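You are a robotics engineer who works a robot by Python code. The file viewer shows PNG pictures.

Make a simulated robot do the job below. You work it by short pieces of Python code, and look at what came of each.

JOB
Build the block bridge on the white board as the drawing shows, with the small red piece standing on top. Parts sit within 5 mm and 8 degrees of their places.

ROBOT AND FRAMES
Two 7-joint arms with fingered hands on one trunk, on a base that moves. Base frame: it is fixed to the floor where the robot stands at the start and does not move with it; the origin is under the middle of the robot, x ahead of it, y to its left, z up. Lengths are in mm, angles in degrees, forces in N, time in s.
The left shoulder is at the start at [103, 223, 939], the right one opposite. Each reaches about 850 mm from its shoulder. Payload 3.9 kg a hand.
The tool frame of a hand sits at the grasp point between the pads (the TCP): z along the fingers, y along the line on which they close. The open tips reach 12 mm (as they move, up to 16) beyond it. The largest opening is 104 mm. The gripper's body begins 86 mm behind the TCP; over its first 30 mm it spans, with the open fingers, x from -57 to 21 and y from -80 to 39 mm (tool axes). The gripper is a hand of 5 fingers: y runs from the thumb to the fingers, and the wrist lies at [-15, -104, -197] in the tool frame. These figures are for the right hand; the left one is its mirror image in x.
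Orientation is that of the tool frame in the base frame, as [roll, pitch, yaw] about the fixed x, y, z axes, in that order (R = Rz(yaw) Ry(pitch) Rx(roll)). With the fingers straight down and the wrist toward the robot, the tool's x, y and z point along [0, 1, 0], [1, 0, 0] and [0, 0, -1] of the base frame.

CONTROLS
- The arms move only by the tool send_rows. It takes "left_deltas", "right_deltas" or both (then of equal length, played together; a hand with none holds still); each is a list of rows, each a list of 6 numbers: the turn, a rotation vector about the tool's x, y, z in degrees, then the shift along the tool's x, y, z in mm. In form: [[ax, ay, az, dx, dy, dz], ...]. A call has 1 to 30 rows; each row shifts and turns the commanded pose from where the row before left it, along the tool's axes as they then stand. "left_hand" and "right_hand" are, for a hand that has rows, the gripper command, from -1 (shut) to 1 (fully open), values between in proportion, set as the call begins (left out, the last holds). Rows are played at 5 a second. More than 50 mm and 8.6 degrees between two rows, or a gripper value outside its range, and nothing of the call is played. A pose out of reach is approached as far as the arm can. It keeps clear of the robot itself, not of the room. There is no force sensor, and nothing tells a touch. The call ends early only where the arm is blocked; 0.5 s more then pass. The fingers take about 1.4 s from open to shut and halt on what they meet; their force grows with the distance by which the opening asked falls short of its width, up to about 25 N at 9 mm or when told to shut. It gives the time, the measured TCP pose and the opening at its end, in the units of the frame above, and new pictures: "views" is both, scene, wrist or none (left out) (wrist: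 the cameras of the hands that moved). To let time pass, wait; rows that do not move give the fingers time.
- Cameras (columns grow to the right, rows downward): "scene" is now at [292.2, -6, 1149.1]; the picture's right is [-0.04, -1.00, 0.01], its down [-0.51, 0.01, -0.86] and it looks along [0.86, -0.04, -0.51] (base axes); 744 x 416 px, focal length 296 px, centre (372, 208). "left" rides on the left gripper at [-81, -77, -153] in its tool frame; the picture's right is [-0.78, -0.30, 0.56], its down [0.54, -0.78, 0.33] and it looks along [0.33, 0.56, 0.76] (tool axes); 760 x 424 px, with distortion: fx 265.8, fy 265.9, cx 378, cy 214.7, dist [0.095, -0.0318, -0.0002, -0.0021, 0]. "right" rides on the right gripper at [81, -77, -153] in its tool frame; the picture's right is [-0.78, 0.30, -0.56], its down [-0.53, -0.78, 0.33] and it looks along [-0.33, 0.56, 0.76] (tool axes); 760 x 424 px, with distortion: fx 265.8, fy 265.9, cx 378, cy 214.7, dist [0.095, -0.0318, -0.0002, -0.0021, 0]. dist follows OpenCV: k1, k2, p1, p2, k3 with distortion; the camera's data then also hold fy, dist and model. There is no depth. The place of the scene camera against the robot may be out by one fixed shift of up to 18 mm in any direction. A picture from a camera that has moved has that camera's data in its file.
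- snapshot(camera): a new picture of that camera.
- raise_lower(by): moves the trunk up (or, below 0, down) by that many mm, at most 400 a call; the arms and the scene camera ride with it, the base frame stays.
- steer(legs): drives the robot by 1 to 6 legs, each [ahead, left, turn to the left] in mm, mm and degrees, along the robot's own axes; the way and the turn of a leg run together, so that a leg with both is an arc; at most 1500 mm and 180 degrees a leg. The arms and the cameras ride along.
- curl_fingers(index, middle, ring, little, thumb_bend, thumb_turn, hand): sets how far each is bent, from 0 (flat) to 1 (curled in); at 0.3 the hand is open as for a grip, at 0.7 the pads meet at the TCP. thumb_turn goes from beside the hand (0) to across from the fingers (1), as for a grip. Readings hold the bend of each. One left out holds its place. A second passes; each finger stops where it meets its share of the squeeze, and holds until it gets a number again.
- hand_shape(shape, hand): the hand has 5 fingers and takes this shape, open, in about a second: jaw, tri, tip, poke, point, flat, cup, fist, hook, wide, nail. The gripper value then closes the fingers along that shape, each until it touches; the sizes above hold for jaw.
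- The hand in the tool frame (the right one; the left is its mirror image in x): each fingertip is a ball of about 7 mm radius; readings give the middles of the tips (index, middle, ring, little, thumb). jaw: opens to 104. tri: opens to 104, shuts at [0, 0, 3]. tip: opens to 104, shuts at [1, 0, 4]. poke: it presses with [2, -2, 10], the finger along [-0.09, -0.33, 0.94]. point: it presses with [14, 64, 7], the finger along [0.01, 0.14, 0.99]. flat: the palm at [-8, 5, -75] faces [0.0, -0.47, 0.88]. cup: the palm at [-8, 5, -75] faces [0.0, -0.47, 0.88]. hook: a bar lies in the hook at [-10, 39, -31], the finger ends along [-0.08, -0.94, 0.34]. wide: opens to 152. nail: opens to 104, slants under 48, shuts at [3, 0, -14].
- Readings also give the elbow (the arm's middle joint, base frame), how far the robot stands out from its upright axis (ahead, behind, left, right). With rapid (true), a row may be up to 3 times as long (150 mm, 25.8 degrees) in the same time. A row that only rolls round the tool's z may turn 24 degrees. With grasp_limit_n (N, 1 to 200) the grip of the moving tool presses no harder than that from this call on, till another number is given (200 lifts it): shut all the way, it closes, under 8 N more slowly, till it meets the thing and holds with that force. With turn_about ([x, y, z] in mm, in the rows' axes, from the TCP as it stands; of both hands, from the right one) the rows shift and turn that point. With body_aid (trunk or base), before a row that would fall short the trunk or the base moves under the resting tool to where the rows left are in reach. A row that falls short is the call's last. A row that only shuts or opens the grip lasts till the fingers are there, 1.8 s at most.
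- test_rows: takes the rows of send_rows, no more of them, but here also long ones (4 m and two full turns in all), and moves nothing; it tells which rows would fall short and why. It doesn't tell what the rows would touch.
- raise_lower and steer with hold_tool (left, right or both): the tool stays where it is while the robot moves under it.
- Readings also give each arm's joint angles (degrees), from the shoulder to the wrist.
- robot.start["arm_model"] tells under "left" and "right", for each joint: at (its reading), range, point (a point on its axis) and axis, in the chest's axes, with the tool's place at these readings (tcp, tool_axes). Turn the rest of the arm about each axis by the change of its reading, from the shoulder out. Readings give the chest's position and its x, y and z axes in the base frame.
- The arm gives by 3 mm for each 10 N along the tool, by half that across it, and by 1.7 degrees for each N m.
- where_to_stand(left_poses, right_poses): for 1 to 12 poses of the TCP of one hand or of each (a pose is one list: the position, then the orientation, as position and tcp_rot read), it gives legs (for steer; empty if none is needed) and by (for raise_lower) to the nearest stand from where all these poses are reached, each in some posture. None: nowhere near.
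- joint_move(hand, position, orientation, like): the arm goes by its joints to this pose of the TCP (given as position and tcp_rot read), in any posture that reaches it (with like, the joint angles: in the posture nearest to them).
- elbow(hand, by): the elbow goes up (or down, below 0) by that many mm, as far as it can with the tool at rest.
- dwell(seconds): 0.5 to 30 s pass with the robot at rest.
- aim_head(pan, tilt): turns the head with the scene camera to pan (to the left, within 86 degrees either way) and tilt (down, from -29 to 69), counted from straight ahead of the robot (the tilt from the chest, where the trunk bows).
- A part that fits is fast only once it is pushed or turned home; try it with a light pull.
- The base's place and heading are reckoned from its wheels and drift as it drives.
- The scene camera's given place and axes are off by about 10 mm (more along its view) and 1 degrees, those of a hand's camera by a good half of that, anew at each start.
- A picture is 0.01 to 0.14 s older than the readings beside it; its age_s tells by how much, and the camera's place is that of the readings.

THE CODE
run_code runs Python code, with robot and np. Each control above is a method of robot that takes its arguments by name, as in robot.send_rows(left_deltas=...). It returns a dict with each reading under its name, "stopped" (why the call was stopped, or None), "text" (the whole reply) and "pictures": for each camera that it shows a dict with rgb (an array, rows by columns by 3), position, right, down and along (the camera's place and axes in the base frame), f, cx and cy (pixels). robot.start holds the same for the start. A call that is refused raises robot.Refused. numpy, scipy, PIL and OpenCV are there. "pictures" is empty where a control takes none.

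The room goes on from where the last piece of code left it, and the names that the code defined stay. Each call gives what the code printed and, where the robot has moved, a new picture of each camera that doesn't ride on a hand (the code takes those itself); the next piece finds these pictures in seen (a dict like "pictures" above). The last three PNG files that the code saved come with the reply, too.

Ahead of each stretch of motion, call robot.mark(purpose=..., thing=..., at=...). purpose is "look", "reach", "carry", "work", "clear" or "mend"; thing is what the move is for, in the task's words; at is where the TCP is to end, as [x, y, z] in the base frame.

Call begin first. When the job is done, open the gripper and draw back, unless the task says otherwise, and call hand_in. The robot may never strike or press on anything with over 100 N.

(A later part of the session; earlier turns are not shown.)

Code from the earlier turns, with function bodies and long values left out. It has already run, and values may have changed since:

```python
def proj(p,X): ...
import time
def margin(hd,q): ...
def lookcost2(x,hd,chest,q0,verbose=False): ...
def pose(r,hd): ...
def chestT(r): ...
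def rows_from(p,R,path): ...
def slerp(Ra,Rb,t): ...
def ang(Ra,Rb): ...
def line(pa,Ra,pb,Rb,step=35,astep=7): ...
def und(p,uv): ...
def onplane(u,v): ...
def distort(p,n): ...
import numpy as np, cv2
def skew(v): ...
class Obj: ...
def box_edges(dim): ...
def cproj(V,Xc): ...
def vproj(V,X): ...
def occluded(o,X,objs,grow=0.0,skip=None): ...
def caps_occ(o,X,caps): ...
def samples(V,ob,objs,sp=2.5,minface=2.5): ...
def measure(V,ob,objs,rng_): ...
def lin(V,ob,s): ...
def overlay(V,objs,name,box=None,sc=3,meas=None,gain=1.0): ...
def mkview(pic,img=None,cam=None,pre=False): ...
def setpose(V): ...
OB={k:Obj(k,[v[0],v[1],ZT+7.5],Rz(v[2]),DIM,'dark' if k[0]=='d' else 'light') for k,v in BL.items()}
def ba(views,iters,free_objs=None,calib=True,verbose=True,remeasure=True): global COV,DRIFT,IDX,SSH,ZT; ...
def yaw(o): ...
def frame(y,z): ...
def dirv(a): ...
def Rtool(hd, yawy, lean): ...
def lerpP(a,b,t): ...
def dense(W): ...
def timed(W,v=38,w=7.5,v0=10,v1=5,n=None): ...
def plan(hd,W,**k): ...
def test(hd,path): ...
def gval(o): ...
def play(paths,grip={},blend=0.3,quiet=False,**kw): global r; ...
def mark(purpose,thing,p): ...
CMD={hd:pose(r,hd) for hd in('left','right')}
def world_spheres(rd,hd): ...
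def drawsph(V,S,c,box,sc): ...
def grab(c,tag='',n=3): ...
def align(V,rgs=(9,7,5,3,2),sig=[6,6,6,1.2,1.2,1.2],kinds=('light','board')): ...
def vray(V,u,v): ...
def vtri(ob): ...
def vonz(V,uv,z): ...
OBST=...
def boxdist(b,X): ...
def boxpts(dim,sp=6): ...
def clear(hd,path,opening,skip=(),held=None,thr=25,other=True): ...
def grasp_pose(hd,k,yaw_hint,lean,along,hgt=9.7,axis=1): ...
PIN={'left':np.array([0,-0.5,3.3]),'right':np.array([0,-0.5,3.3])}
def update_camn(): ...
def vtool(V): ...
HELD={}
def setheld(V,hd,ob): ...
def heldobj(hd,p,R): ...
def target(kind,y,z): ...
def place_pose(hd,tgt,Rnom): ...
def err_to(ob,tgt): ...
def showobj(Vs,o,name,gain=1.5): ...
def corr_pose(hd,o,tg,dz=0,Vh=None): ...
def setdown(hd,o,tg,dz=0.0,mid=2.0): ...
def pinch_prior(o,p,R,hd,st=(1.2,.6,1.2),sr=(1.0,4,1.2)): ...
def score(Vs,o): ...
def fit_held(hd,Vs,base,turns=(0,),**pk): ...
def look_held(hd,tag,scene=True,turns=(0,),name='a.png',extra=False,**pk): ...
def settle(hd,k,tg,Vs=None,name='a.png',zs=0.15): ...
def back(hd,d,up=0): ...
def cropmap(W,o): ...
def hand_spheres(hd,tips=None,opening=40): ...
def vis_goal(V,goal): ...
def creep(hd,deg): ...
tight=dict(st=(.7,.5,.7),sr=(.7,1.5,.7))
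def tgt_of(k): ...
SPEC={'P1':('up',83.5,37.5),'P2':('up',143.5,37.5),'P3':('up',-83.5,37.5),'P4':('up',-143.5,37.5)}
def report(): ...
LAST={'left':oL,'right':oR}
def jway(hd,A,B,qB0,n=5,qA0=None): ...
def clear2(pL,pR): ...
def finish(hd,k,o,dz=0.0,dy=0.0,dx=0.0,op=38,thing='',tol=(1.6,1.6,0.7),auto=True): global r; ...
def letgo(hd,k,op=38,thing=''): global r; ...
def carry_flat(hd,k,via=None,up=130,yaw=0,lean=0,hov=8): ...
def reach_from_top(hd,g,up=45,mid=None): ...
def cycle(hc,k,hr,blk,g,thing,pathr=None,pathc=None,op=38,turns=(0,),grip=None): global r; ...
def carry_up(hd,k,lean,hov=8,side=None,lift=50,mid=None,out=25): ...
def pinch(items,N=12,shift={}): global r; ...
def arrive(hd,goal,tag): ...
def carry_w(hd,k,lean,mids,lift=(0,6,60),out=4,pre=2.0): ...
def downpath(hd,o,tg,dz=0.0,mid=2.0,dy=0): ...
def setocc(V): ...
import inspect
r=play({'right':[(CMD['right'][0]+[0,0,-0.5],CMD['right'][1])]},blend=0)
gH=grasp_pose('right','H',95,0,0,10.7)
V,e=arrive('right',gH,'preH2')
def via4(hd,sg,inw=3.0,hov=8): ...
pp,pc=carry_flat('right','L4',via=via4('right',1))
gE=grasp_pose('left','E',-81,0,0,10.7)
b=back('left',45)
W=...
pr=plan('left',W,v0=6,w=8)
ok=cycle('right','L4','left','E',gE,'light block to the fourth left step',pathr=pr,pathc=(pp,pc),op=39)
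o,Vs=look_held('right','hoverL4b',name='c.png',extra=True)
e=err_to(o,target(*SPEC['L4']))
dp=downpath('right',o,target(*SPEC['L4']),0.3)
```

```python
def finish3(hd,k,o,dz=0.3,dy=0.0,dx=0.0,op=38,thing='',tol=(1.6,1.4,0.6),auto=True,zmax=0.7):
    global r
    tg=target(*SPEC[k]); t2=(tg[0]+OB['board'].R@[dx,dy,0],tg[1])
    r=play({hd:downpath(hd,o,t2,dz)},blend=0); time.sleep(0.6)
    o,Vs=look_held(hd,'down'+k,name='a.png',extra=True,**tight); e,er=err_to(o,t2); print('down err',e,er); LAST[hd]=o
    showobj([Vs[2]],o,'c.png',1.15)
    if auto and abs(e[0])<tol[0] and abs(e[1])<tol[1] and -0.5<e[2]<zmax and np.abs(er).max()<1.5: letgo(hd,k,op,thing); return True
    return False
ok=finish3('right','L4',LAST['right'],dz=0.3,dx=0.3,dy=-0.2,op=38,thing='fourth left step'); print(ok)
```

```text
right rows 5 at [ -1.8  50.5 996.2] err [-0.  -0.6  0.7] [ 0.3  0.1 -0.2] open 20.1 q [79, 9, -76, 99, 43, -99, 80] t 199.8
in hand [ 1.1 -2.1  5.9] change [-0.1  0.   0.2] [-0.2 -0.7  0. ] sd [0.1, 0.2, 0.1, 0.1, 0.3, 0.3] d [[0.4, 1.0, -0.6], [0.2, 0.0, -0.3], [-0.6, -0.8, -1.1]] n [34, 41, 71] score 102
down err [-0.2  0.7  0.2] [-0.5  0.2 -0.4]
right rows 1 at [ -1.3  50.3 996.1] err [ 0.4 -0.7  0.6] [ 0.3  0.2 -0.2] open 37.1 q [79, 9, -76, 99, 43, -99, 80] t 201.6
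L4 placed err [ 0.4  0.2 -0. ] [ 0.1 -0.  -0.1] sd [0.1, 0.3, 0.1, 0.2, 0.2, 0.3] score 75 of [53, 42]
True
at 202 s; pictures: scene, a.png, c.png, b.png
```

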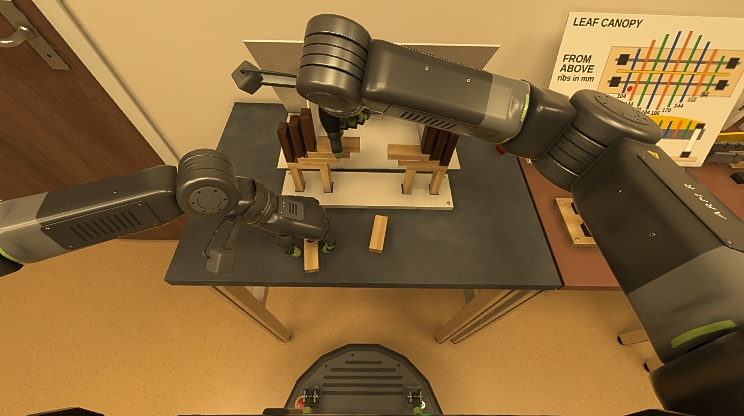

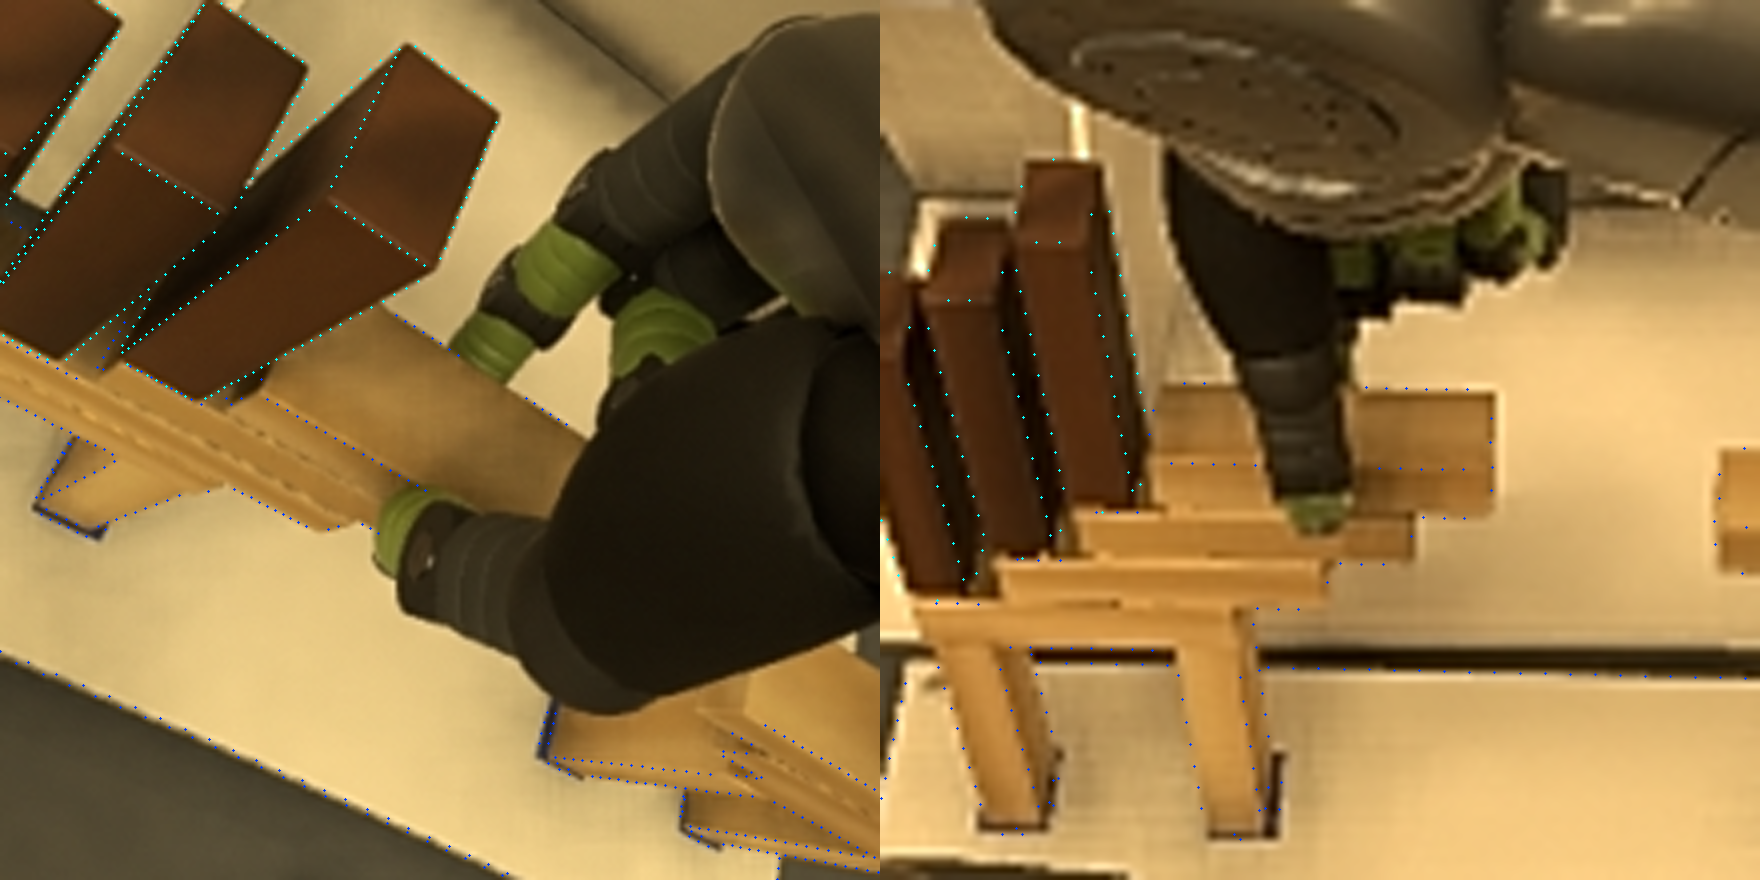

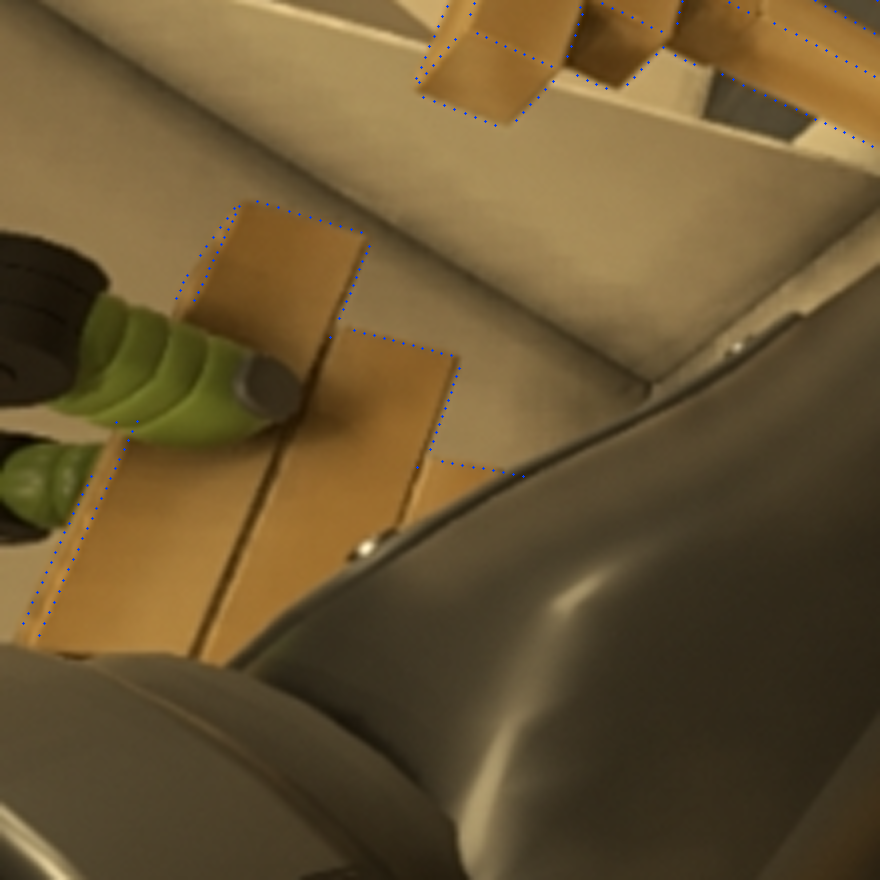

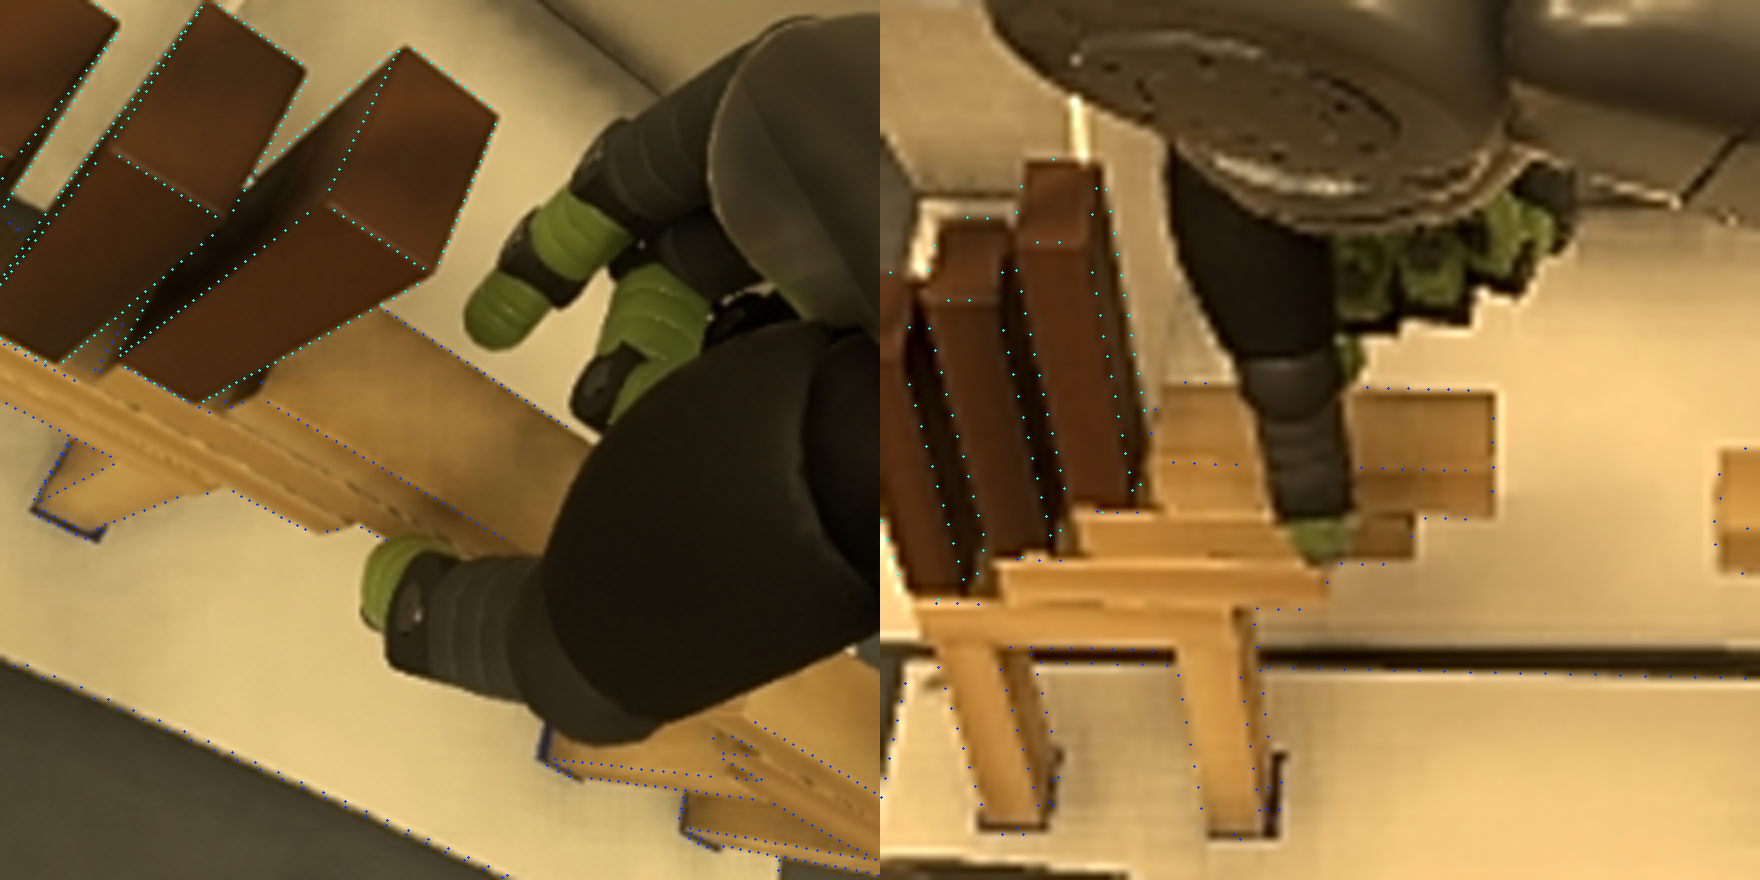

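```python
V,e=arrive('left',gE,'preE2')
mark('reach','light block for the fourth right step',gE[0])
pinch({'left':('E',V)},N=12,shift={'left':-e*[0.7,0.7,0.6]})
o=OB['red']; print(o.p,o.dim,o.R.round(2),getattr(o,'sd',None)); print([(x.name,x.p.round(0).tolist(),x.dim.tolist()) for x in OBST]); print(PIN, SPEC['top'],SPEC['key'],target(*SPEC['top']))
```

```text
left vis err world [ 1.3 -0.2 -1.6] tool [1.3 0.4 1.6] ang 0.2 n 994 d [-0.7 -0.9 -1.1]
left rows 3 at [-152.9  100.4  863.7] err [-0.1 -0.5 -0.4] [-0.1  0.1  0.1] open 22.2 q [54, 55, -75, 124, 75, -53, -18] t 202.7
in hand [ 0.5 -0.7  6.5] change [ 0.9 -0.1  0.6] [-0.2  0.6  0.7] sd [0.3, 0.4, 0.7, 0.5, 0.6, 0.4] d [[-0.6, -0.9, -0.9]] n [79] score 74
[ 130.3 -328.3  869.2] [15. 25. 40.] [[ 0.5  0.8 -0. ]
 [-0.8  0.5  0. ]
 [ 0.   0.   1. ]] [0.5 0.4 0.4 0.  0.  0.3]
[('panel', [177.0, -5.0, 982.0], [4.0, 420.0, 302.0]), ('ribR', [134.0, -133.0, 945.0], [60.0, 4.0, 212.0]), ('ribL', [127.0, 118.0, 945.0], [60.0, 4.0, 212.0]), ('plate', [156.0, -7.0, 850.0], [190.0, 420.0, 4.0]), ('nb', [161.0, -590.0, 984.0], [4.0, 412.0, 302.0]), ('nbrib', [230.0, -590.0, 900.0], [110.0, 270.0, 100.0]), ('nbboard', [-70.0, -620.0, 865.0], [140.0, 400.0, 45.0]), ('wall', [335.0, 0.0, 1200.0], [100.0, 4000.0, 2400.0]), ('table', [40.0, -440.0, 833.0], [500.0, 1600.0, 30.0])]
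{'left': array([ 0. , -0.5,  3.3]), 'right': array([ 0. , -0.5,  3.3])} ('red', 0, 170) ('flat', 0, 142.5) (array([  -2.7,   -1.8, 1031.2]), array([[ 0.,  1.,  0.],
       [-1.,  0.,  0.],
       [ 0., -0.,  1.]]))
at 203 s; pictures: scene, c.png
```

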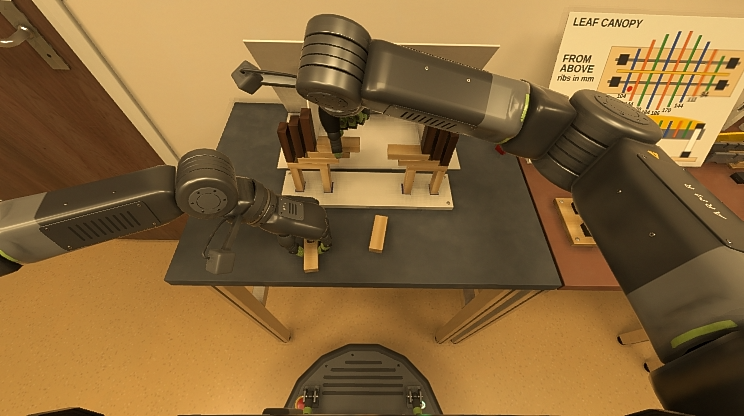

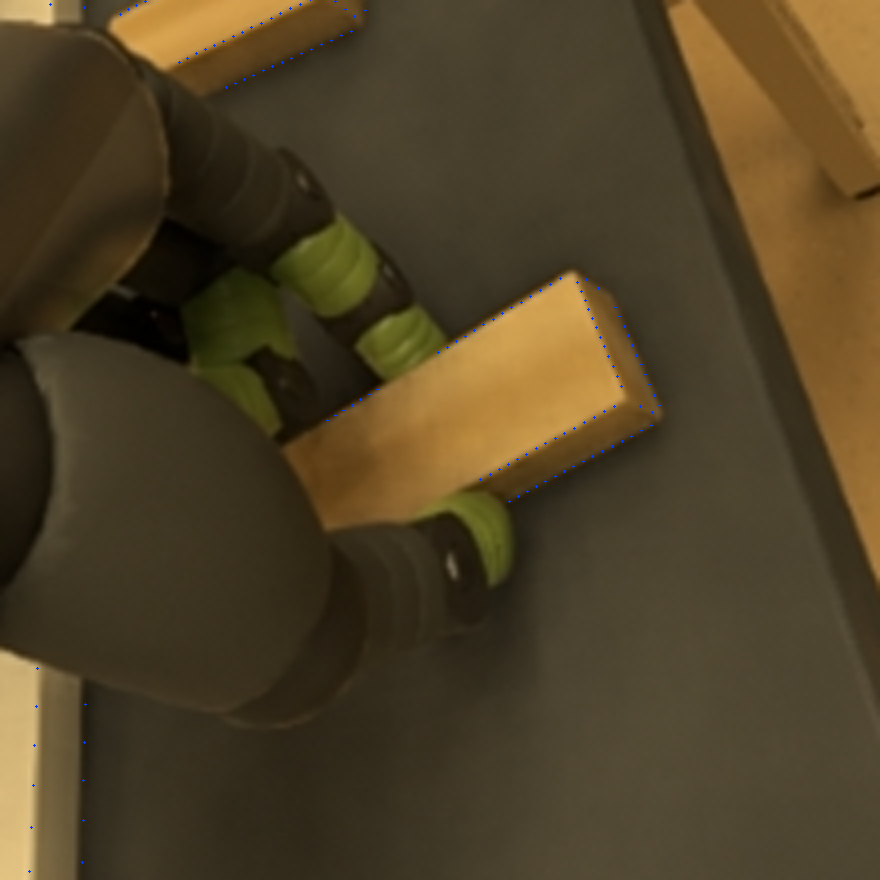

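```python
pp,pc=carry_flat('left','R4',via=via4('left',-1))
print(len(pc),test('left',pc),clear('left',pc,22,held=HELD['left'],other=False,thr=35)); print(pp[0])
for lean in (0,-10,10):
    gR=grasp_pose('right','red',35,lean,0,28); 
    p0,R0_=CMD['right']
    W=[(p0+[0,-4,40],R0_),(np.array([-45,-50,1085.]),Rtool('right',5,lean*.2)),(np.array([-20,-190,1085.]),Rtool('right',15,lean*.5)),(np.array([70,-305,1000.]),Rtool('right',28,lean*.8)),(gR[0]+[-4,0,50],gR[1]),gR]
    pr=plan('right',W,v0=6,w=8); print(lean,gR[0],len(pr),test('right',pr),clear('right',pr,38,other=False,thr=60)); print(clear2(pc,pr))
```

```text
17 left hand would fall short: row 8, 9, 10, 11, 12, 13, 14 (row 8: the arm would meet the other arm; short by 6.0 mm and 2.0 degrees; the last pose is in reach with the trunk moved by -150.0 mm; with body_aid the robot looks for a place from which the rows are in reach)
left fingertips at the last pose, as now bent (base frame): [[761.0, -131.0, 999.0], [740.0, -128.0, 1051.0], [732.0, -113.0, 1059.0], [727.0, -103.0, 1065.0], [728.0, -142.0, 1000.0]] {'table': (15.5, 'row0.0', 's24'), 'held-table': (12.5, 'row0.0'), 'held-L4': (21.1, 'row10.7'), 'held-WR3': (7.7, 'row16.0'), 'held-R3': (8.0, 'row16.0'), 'R3': (11.5, 'row16.0', 's24'), 'held-WR2': (28.1, 'row16.0'), 'held-R2': (23.0, 'row16.0'), 'WR3': (30.8, 'row16.0', 's1'), 'R2': (26.3, 'row16.0', 's24')}
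[ -1.9 -55.7 995.2]
0 [ 130.7 -328.   880.5] 21 every row is in reach {'L1': (48.9, 'row0.0', 's24'), 'L2': (29.1, 'row0.0', 's24'), 'L3': (16.1, 'row0.0', 's24'), 'WL3': (27.9, 'row0.0', 's1'), 'WL2': (50.9, 'row0.0', 's2'), 'L4': (7.0, 'row0.0', 's24'), 'WR3': (17.3, 'row6.3', 's11'), 'WR2': (31.4, 'row7.3', 's11'), 'WR1': (43.0, 'row8.3', 's11'), 'panel': (45.5, 'row11.0', 's3'), 'nb': (3.4, 'row20.0', 's50'), 'red': (6.2, 'row18.3', 's11'), 'table': (21.0, 'row20.0', 's24')}
(35, 3)
-10 [ 131.  -328.5  880.4] 21 every row is in reach {'L1': (48.9, 'row0.0', 's24'), 'L2': (29.1, 'row0.0', 's24'), 'L3': (16.1, 'row0.0', 's24'), 'WL3': (27.9, 'row0.0', 's1'), 'WL2': (50.9, 'row0.0', 's2'), 'L4': (7.0, 'row0.0', 's24'), 'WR3': (17.3, 'row6.3', 's11'), 'WR2': (31.3, 'row7.3', 's11'), 'WR1': (42.9, 'row8.3', 's11'), 'panel': (45.2, 'row10.7', 's3'), 'nb': (-13.3, 'row20.0', 's50'), 'red': (6.2, 'row18.3', 's11'), 'table': (21.0, 'row20.0', 's24'), 'nbrib': (59.5, 'row20.0', 's50')}
(37, 3)
10 [ 130.4 -327.6  880.4] 21 every row is in reach {'L1': (48.9, 'row0.0', 's24'), 'L2': (29.1, 'row0.0', 's24'), 'L3': (16.0, 'row0.0', 's24'), 'WL3': (27.9, 'row0.0', 's1'), 'WL2': (50.9, 'row0.0', 's2'), 'L4': (7.0, 'row0.0', 's24'), 'WR3': (17.3, 'row6.3', 's11'), 'WR2': (31.4, 'row7.3', 's11'), 'WR1': (43.1, 'row8.3', 's11'), 'panel': (45.9, 'row11.3', 's2'), 'nb': (15.4, 'row19.3', 's42'), 'red': (6.2, 'row18.3', 's11'), 'table': (21.0, 'row20.0', 's24')}
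(19, 9)
at 203 s; pictures: scene
```

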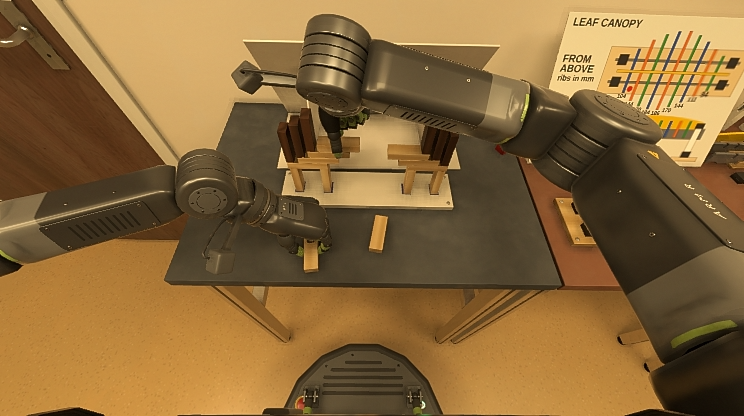

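```python
nb=[x for x in OBST if x.name=='nb'][0]; print(nb.R.round(2)); pn=[x for x in OBST if x.name=='panel'][0]; print(pn.R.round(2))
S=hand_spheres('right',None,38); print(S[36:].round(0))
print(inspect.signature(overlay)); V=grab('scene','chk'); print(V.keys())
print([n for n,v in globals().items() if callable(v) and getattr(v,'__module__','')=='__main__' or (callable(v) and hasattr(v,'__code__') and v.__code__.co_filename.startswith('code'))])
```

```text
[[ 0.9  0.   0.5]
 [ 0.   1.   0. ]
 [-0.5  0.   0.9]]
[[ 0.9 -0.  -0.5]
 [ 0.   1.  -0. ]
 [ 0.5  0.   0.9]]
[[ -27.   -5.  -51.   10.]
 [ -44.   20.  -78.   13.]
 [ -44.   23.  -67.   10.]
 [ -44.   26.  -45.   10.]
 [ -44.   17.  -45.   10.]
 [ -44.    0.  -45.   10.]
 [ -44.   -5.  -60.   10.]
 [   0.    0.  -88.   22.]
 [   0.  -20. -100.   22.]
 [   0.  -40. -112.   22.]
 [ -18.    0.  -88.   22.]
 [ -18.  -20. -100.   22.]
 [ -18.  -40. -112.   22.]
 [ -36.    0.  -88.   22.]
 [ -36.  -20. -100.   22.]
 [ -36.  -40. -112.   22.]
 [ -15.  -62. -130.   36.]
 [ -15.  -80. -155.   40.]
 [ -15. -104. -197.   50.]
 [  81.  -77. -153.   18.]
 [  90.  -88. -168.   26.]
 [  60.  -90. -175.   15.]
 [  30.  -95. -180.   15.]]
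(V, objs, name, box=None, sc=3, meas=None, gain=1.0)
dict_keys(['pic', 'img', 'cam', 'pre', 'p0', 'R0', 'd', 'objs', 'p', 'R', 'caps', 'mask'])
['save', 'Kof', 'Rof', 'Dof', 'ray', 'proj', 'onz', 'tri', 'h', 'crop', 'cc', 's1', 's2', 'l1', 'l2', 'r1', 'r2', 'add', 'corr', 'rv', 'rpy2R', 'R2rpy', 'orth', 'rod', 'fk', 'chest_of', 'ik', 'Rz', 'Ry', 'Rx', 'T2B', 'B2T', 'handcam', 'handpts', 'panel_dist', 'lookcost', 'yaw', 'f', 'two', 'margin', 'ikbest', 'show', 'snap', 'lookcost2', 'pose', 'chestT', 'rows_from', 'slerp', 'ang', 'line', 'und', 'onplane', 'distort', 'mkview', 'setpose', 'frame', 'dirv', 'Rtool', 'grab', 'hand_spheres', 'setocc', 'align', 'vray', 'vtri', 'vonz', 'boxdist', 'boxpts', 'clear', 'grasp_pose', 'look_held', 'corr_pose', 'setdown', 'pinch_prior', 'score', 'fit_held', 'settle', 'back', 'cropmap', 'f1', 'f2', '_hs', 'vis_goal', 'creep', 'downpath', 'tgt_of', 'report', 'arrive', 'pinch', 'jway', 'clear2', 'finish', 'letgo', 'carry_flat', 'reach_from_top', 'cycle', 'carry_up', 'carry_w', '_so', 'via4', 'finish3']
at 203 s; pictures: none, as the robot has not moved
```

```python
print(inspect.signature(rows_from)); 
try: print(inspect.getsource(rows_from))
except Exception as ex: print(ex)
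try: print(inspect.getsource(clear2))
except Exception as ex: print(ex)
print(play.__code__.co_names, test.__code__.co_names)
for lean in (15,20,25):
    gR=grasp_pose('right','red',35,lean,0,28); 
    p0,R0_=CMD['right']
    W=[(p0+[0,-6,45],R0_),(np.array([-35,-55,1098.]),Rtool('right',5,0)),(np.array([-15,-195,1092.]),Rtool('right',15,lean*.3)),(np.array([70,-300,1000.]),Rtool('right',28,lean*.8)),(gR[0]+[-10,5,55],gR[1]),gR]
    pr=plan('right',W,v0=6,w=8); print(lean,gR[0],len(pr),test('right',pr),clear('right',pr,38,other=False,thr=45))
    for dl in (3,5,7): print(dl,clear2([CMD['left']]*dl+pc,pr))
im=V['img']; print(type(im),im.shape)
import cv2
from PIL import Image
X=np.array([nb.p+nb.R@(np.array([0,sy,sz])*nb.dim/2) for sy,sz in [(1,-1),(1,1),(-1,1),(-1,-1)]]); print(X)
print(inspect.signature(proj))
```

```text
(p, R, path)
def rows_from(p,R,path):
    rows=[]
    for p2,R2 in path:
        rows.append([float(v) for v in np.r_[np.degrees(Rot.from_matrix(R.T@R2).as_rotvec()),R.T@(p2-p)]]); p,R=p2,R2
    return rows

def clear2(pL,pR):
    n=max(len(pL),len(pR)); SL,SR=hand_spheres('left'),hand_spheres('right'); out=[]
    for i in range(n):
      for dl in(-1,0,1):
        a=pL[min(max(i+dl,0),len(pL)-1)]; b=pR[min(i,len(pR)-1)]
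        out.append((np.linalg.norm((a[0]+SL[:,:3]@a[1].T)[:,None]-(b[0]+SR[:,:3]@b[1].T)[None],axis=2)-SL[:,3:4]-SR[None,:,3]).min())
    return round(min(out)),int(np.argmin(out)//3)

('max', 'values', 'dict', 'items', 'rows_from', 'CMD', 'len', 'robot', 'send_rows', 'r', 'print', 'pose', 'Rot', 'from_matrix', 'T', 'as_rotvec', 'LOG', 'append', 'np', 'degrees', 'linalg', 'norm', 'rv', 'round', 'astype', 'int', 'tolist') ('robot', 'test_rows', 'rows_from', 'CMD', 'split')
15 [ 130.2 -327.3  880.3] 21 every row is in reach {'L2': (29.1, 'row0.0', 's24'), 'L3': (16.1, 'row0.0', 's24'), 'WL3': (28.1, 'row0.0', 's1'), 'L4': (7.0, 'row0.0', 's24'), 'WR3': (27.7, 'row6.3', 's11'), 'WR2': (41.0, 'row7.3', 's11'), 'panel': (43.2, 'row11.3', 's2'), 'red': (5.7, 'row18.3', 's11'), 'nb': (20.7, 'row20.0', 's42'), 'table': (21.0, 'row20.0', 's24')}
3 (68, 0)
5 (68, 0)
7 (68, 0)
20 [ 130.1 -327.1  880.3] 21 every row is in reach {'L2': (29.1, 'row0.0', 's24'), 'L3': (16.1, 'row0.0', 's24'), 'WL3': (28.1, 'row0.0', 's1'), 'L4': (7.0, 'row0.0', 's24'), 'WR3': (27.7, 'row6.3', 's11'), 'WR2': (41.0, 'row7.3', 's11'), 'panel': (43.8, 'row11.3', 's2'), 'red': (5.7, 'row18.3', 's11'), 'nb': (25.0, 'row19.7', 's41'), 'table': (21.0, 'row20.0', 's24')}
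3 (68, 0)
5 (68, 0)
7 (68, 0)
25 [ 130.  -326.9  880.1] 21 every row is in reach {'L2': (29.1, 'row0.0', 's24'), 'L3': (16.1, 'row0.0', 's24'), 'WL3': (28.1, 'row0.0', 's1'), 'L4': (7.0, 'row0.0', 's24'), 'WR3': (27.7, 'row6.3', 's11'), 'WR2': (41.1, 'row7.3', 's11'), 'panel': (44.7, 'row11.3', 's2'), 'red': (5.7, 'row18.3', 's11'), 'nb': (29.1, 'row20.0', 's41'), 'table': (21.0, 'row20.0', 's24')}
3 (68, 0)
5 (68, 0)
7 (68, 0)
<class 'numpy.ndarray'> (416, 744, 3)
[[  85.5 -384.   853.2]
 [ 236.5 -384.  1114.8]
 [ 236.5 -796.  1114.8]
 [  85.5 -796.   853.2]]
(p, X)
at 203 s; pictures: scene
```

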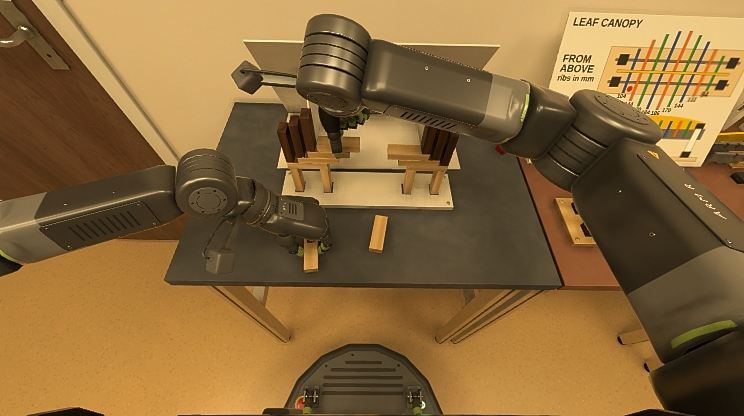

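```python
lean=20; gR=grasp_pose('right','red',35,lean,0,28); preR=(gR[0]+[-14,10,62],gR[1])
p0,R0_=CMD['right']
W=[(p0+[0,-6,45],R0_),(np.array([-35,-55,1100.]),Rtool('right',5,0)),(np.array([-15,-195,1094.]),Rtool('right',15,lean*.3)),(np.array([65,-290,1005.]),Rtool('right',28,lean*.8)),preR]
pr=plan('right',W,v0=6,w=8); pl=[CMD['left']]*4+pc
n=max(len(pl),len(pr)); pr_=pr+[pr[-1]]*(n-len(pr))
t=robot.test_rows(left_deltas=rows_from(*CMD['left'],pl),right_deltas=rows_from(*CMD['right'],pr_))['text']; print(len(pl),len(pr),t)
cr=clear('right',pr,38,other=False,thr=45); print(cr,clear2(pl,pr))
if 'short' not in t:
    mark('carry','light block to the fourth right step',pp[0]); r=play({'left':pl,'right':pr}); time.sleep(0.5)
    o,Vs=look_held('left','hoverR4',name='c.png'); e=err_to(o,target(*SPEC['R4'])); print('err',*e); LAST['left']=o
```

```text
21 20 every row is in reach
left fingertips at the last pose, as now bent (base frame): [[761.0, -131.0, 999.0], [740.0, -128.0, 1051.0], [732.0, -113.0, 1059.0], [727.0, -103.0, 1065.0], [728.0, -142.0, 1000.0]]
right fingertips at the last pose, as now bent (base frame): [[951.0, -338.0, 938.0], [925.0, -353.0, 989.0], [932.0, -364.0, 1003.0], [937.0, -370.0, 1012.0], [916.0, -377.0, 939.0]]
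{'L2': (28.8, 'row0.0', 's24'), 'L3': (15.7, 'row0.0', 's24'), 'WL3': (27.9, 'row0.0', 's1'), 'L4': (6.9, 'row0.0', 's24'), 'WR3': (29.7, 'row6.3', 's11'), 'WR2': (43.1, 'row7.7', 's11'), 'panel': (43.3, 'row11.7', 's3'), 'red': (43.8, 'row19.0', 's11')} (68, 0)
left rows 21 at [  -2.2  -52.7 1004.5] err [-0.3 -0.   1.3] [ 0.1 -0.1 -0. ] open 20.3 q [82, 11, -79, 101, 45, -98, 84] t 208.1
right rows 20 at [ 114.4 -317.6  942.9] err [-1.7 -0.5  0.6] [-0.   0.2 -0.2] open 37.1 q [72, 55, -74, 92, 57, -55, 4] t 208.1
in hand [-0.1  0.   6.6] change [-0.6  0.7  0.1] [-0.3 -1.9 -0.4] sd [0.3, 0.3, 0.5, 0.8, 0.5, 0.6] d [[-0.2, -1.1, -0.2], [0.1, 0.4, -0.6]] n [53, 58] score 83
err [1.6 2.3 7.3] [-1.8 -0.5  0.4]
at 208 s; pictures: scene, c.png
```

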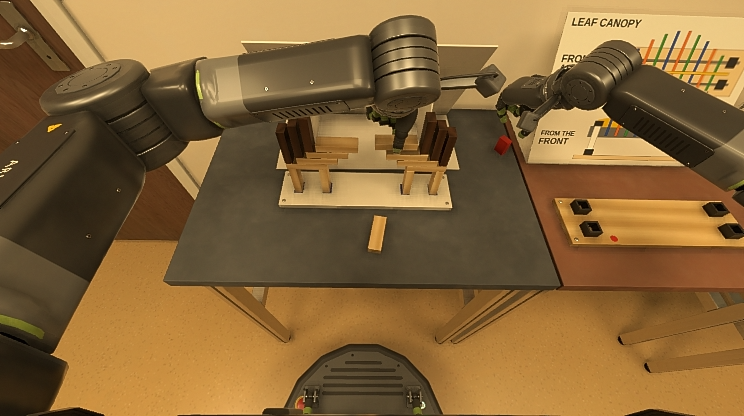

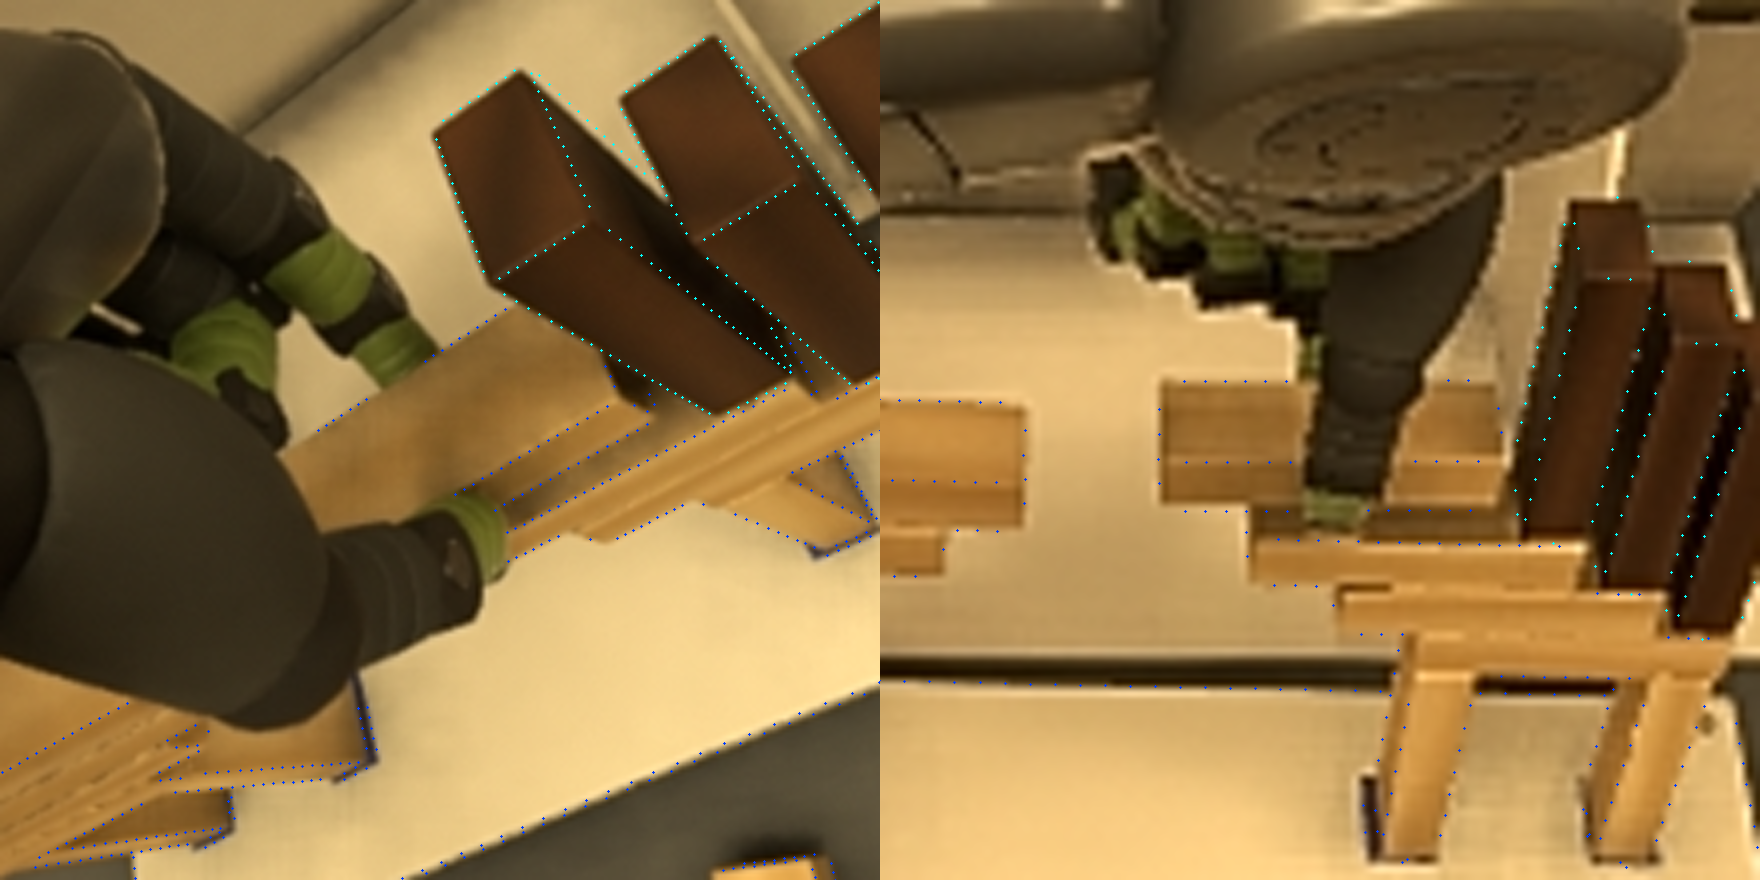

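```python
o,Vs=look_held('left','hoverR4b',name='c.png'); e=err_to(o,target(*SPEC['R4'])); print('err',*e); LAST['left']=o
ok=finish('left','R4',o,dz=0.2,dx=0.2,dy=0.0,op=38,thing='fourth right step',tol=(1.6,1.4,0.55)); print(ok)
```

```text
in hand [-0.1  0.2  6.9] change [-0.   0.2  0.3] [-0.2 -0.2  0.2] sd [0.3, 0.3, 0.5, 0.8, 0.5, 0.5] d [[-0.2, -1.1, -0.2], [0.1, 0.4, -0.7]] n [54, 58] score 87
err [1.8 2.3 7. ] [-2.  -0.6  0.2]
left rows 4 at [ -2.9 -55.  995.3] err [ 0.7  0.2 -1.5] [0.1 0.  0.1] open 20.3 q [82, 9, -80, 100, 46, -98, 83] t 209.2
in hand [-0.1  0.3  7. ] change [0.  0.  0.1] [0.1 0.3 0. ] sd [0.3, 0.3, 0.4, 0.7, 0.5, 0.4] d [[-0.3, -1.3, 0.5], [0.0, 0.4, -0.7]] n [34, 39] score 57
down err [ 0.4  0.3 -0. ] [0.3 0.3 0.1]
left rows 1 at [ -2.8 -54.9 995.3] err [ 0.7  0.3 -1.5] [0.1 0.  0.1] open 38.0 q [82, 9, -80, 100, 46, -98, 83] t 210.9
R4 placed err [-0.5  0.3 -0. ] [ 0.  -0.1  0.5] sd [0.1, 0.2, 0.1, 0.2, 0.2, 0.3] score 68 of [52, 37]
True
at 211 s; pictures: scene, c.png, a.png, b.png
```

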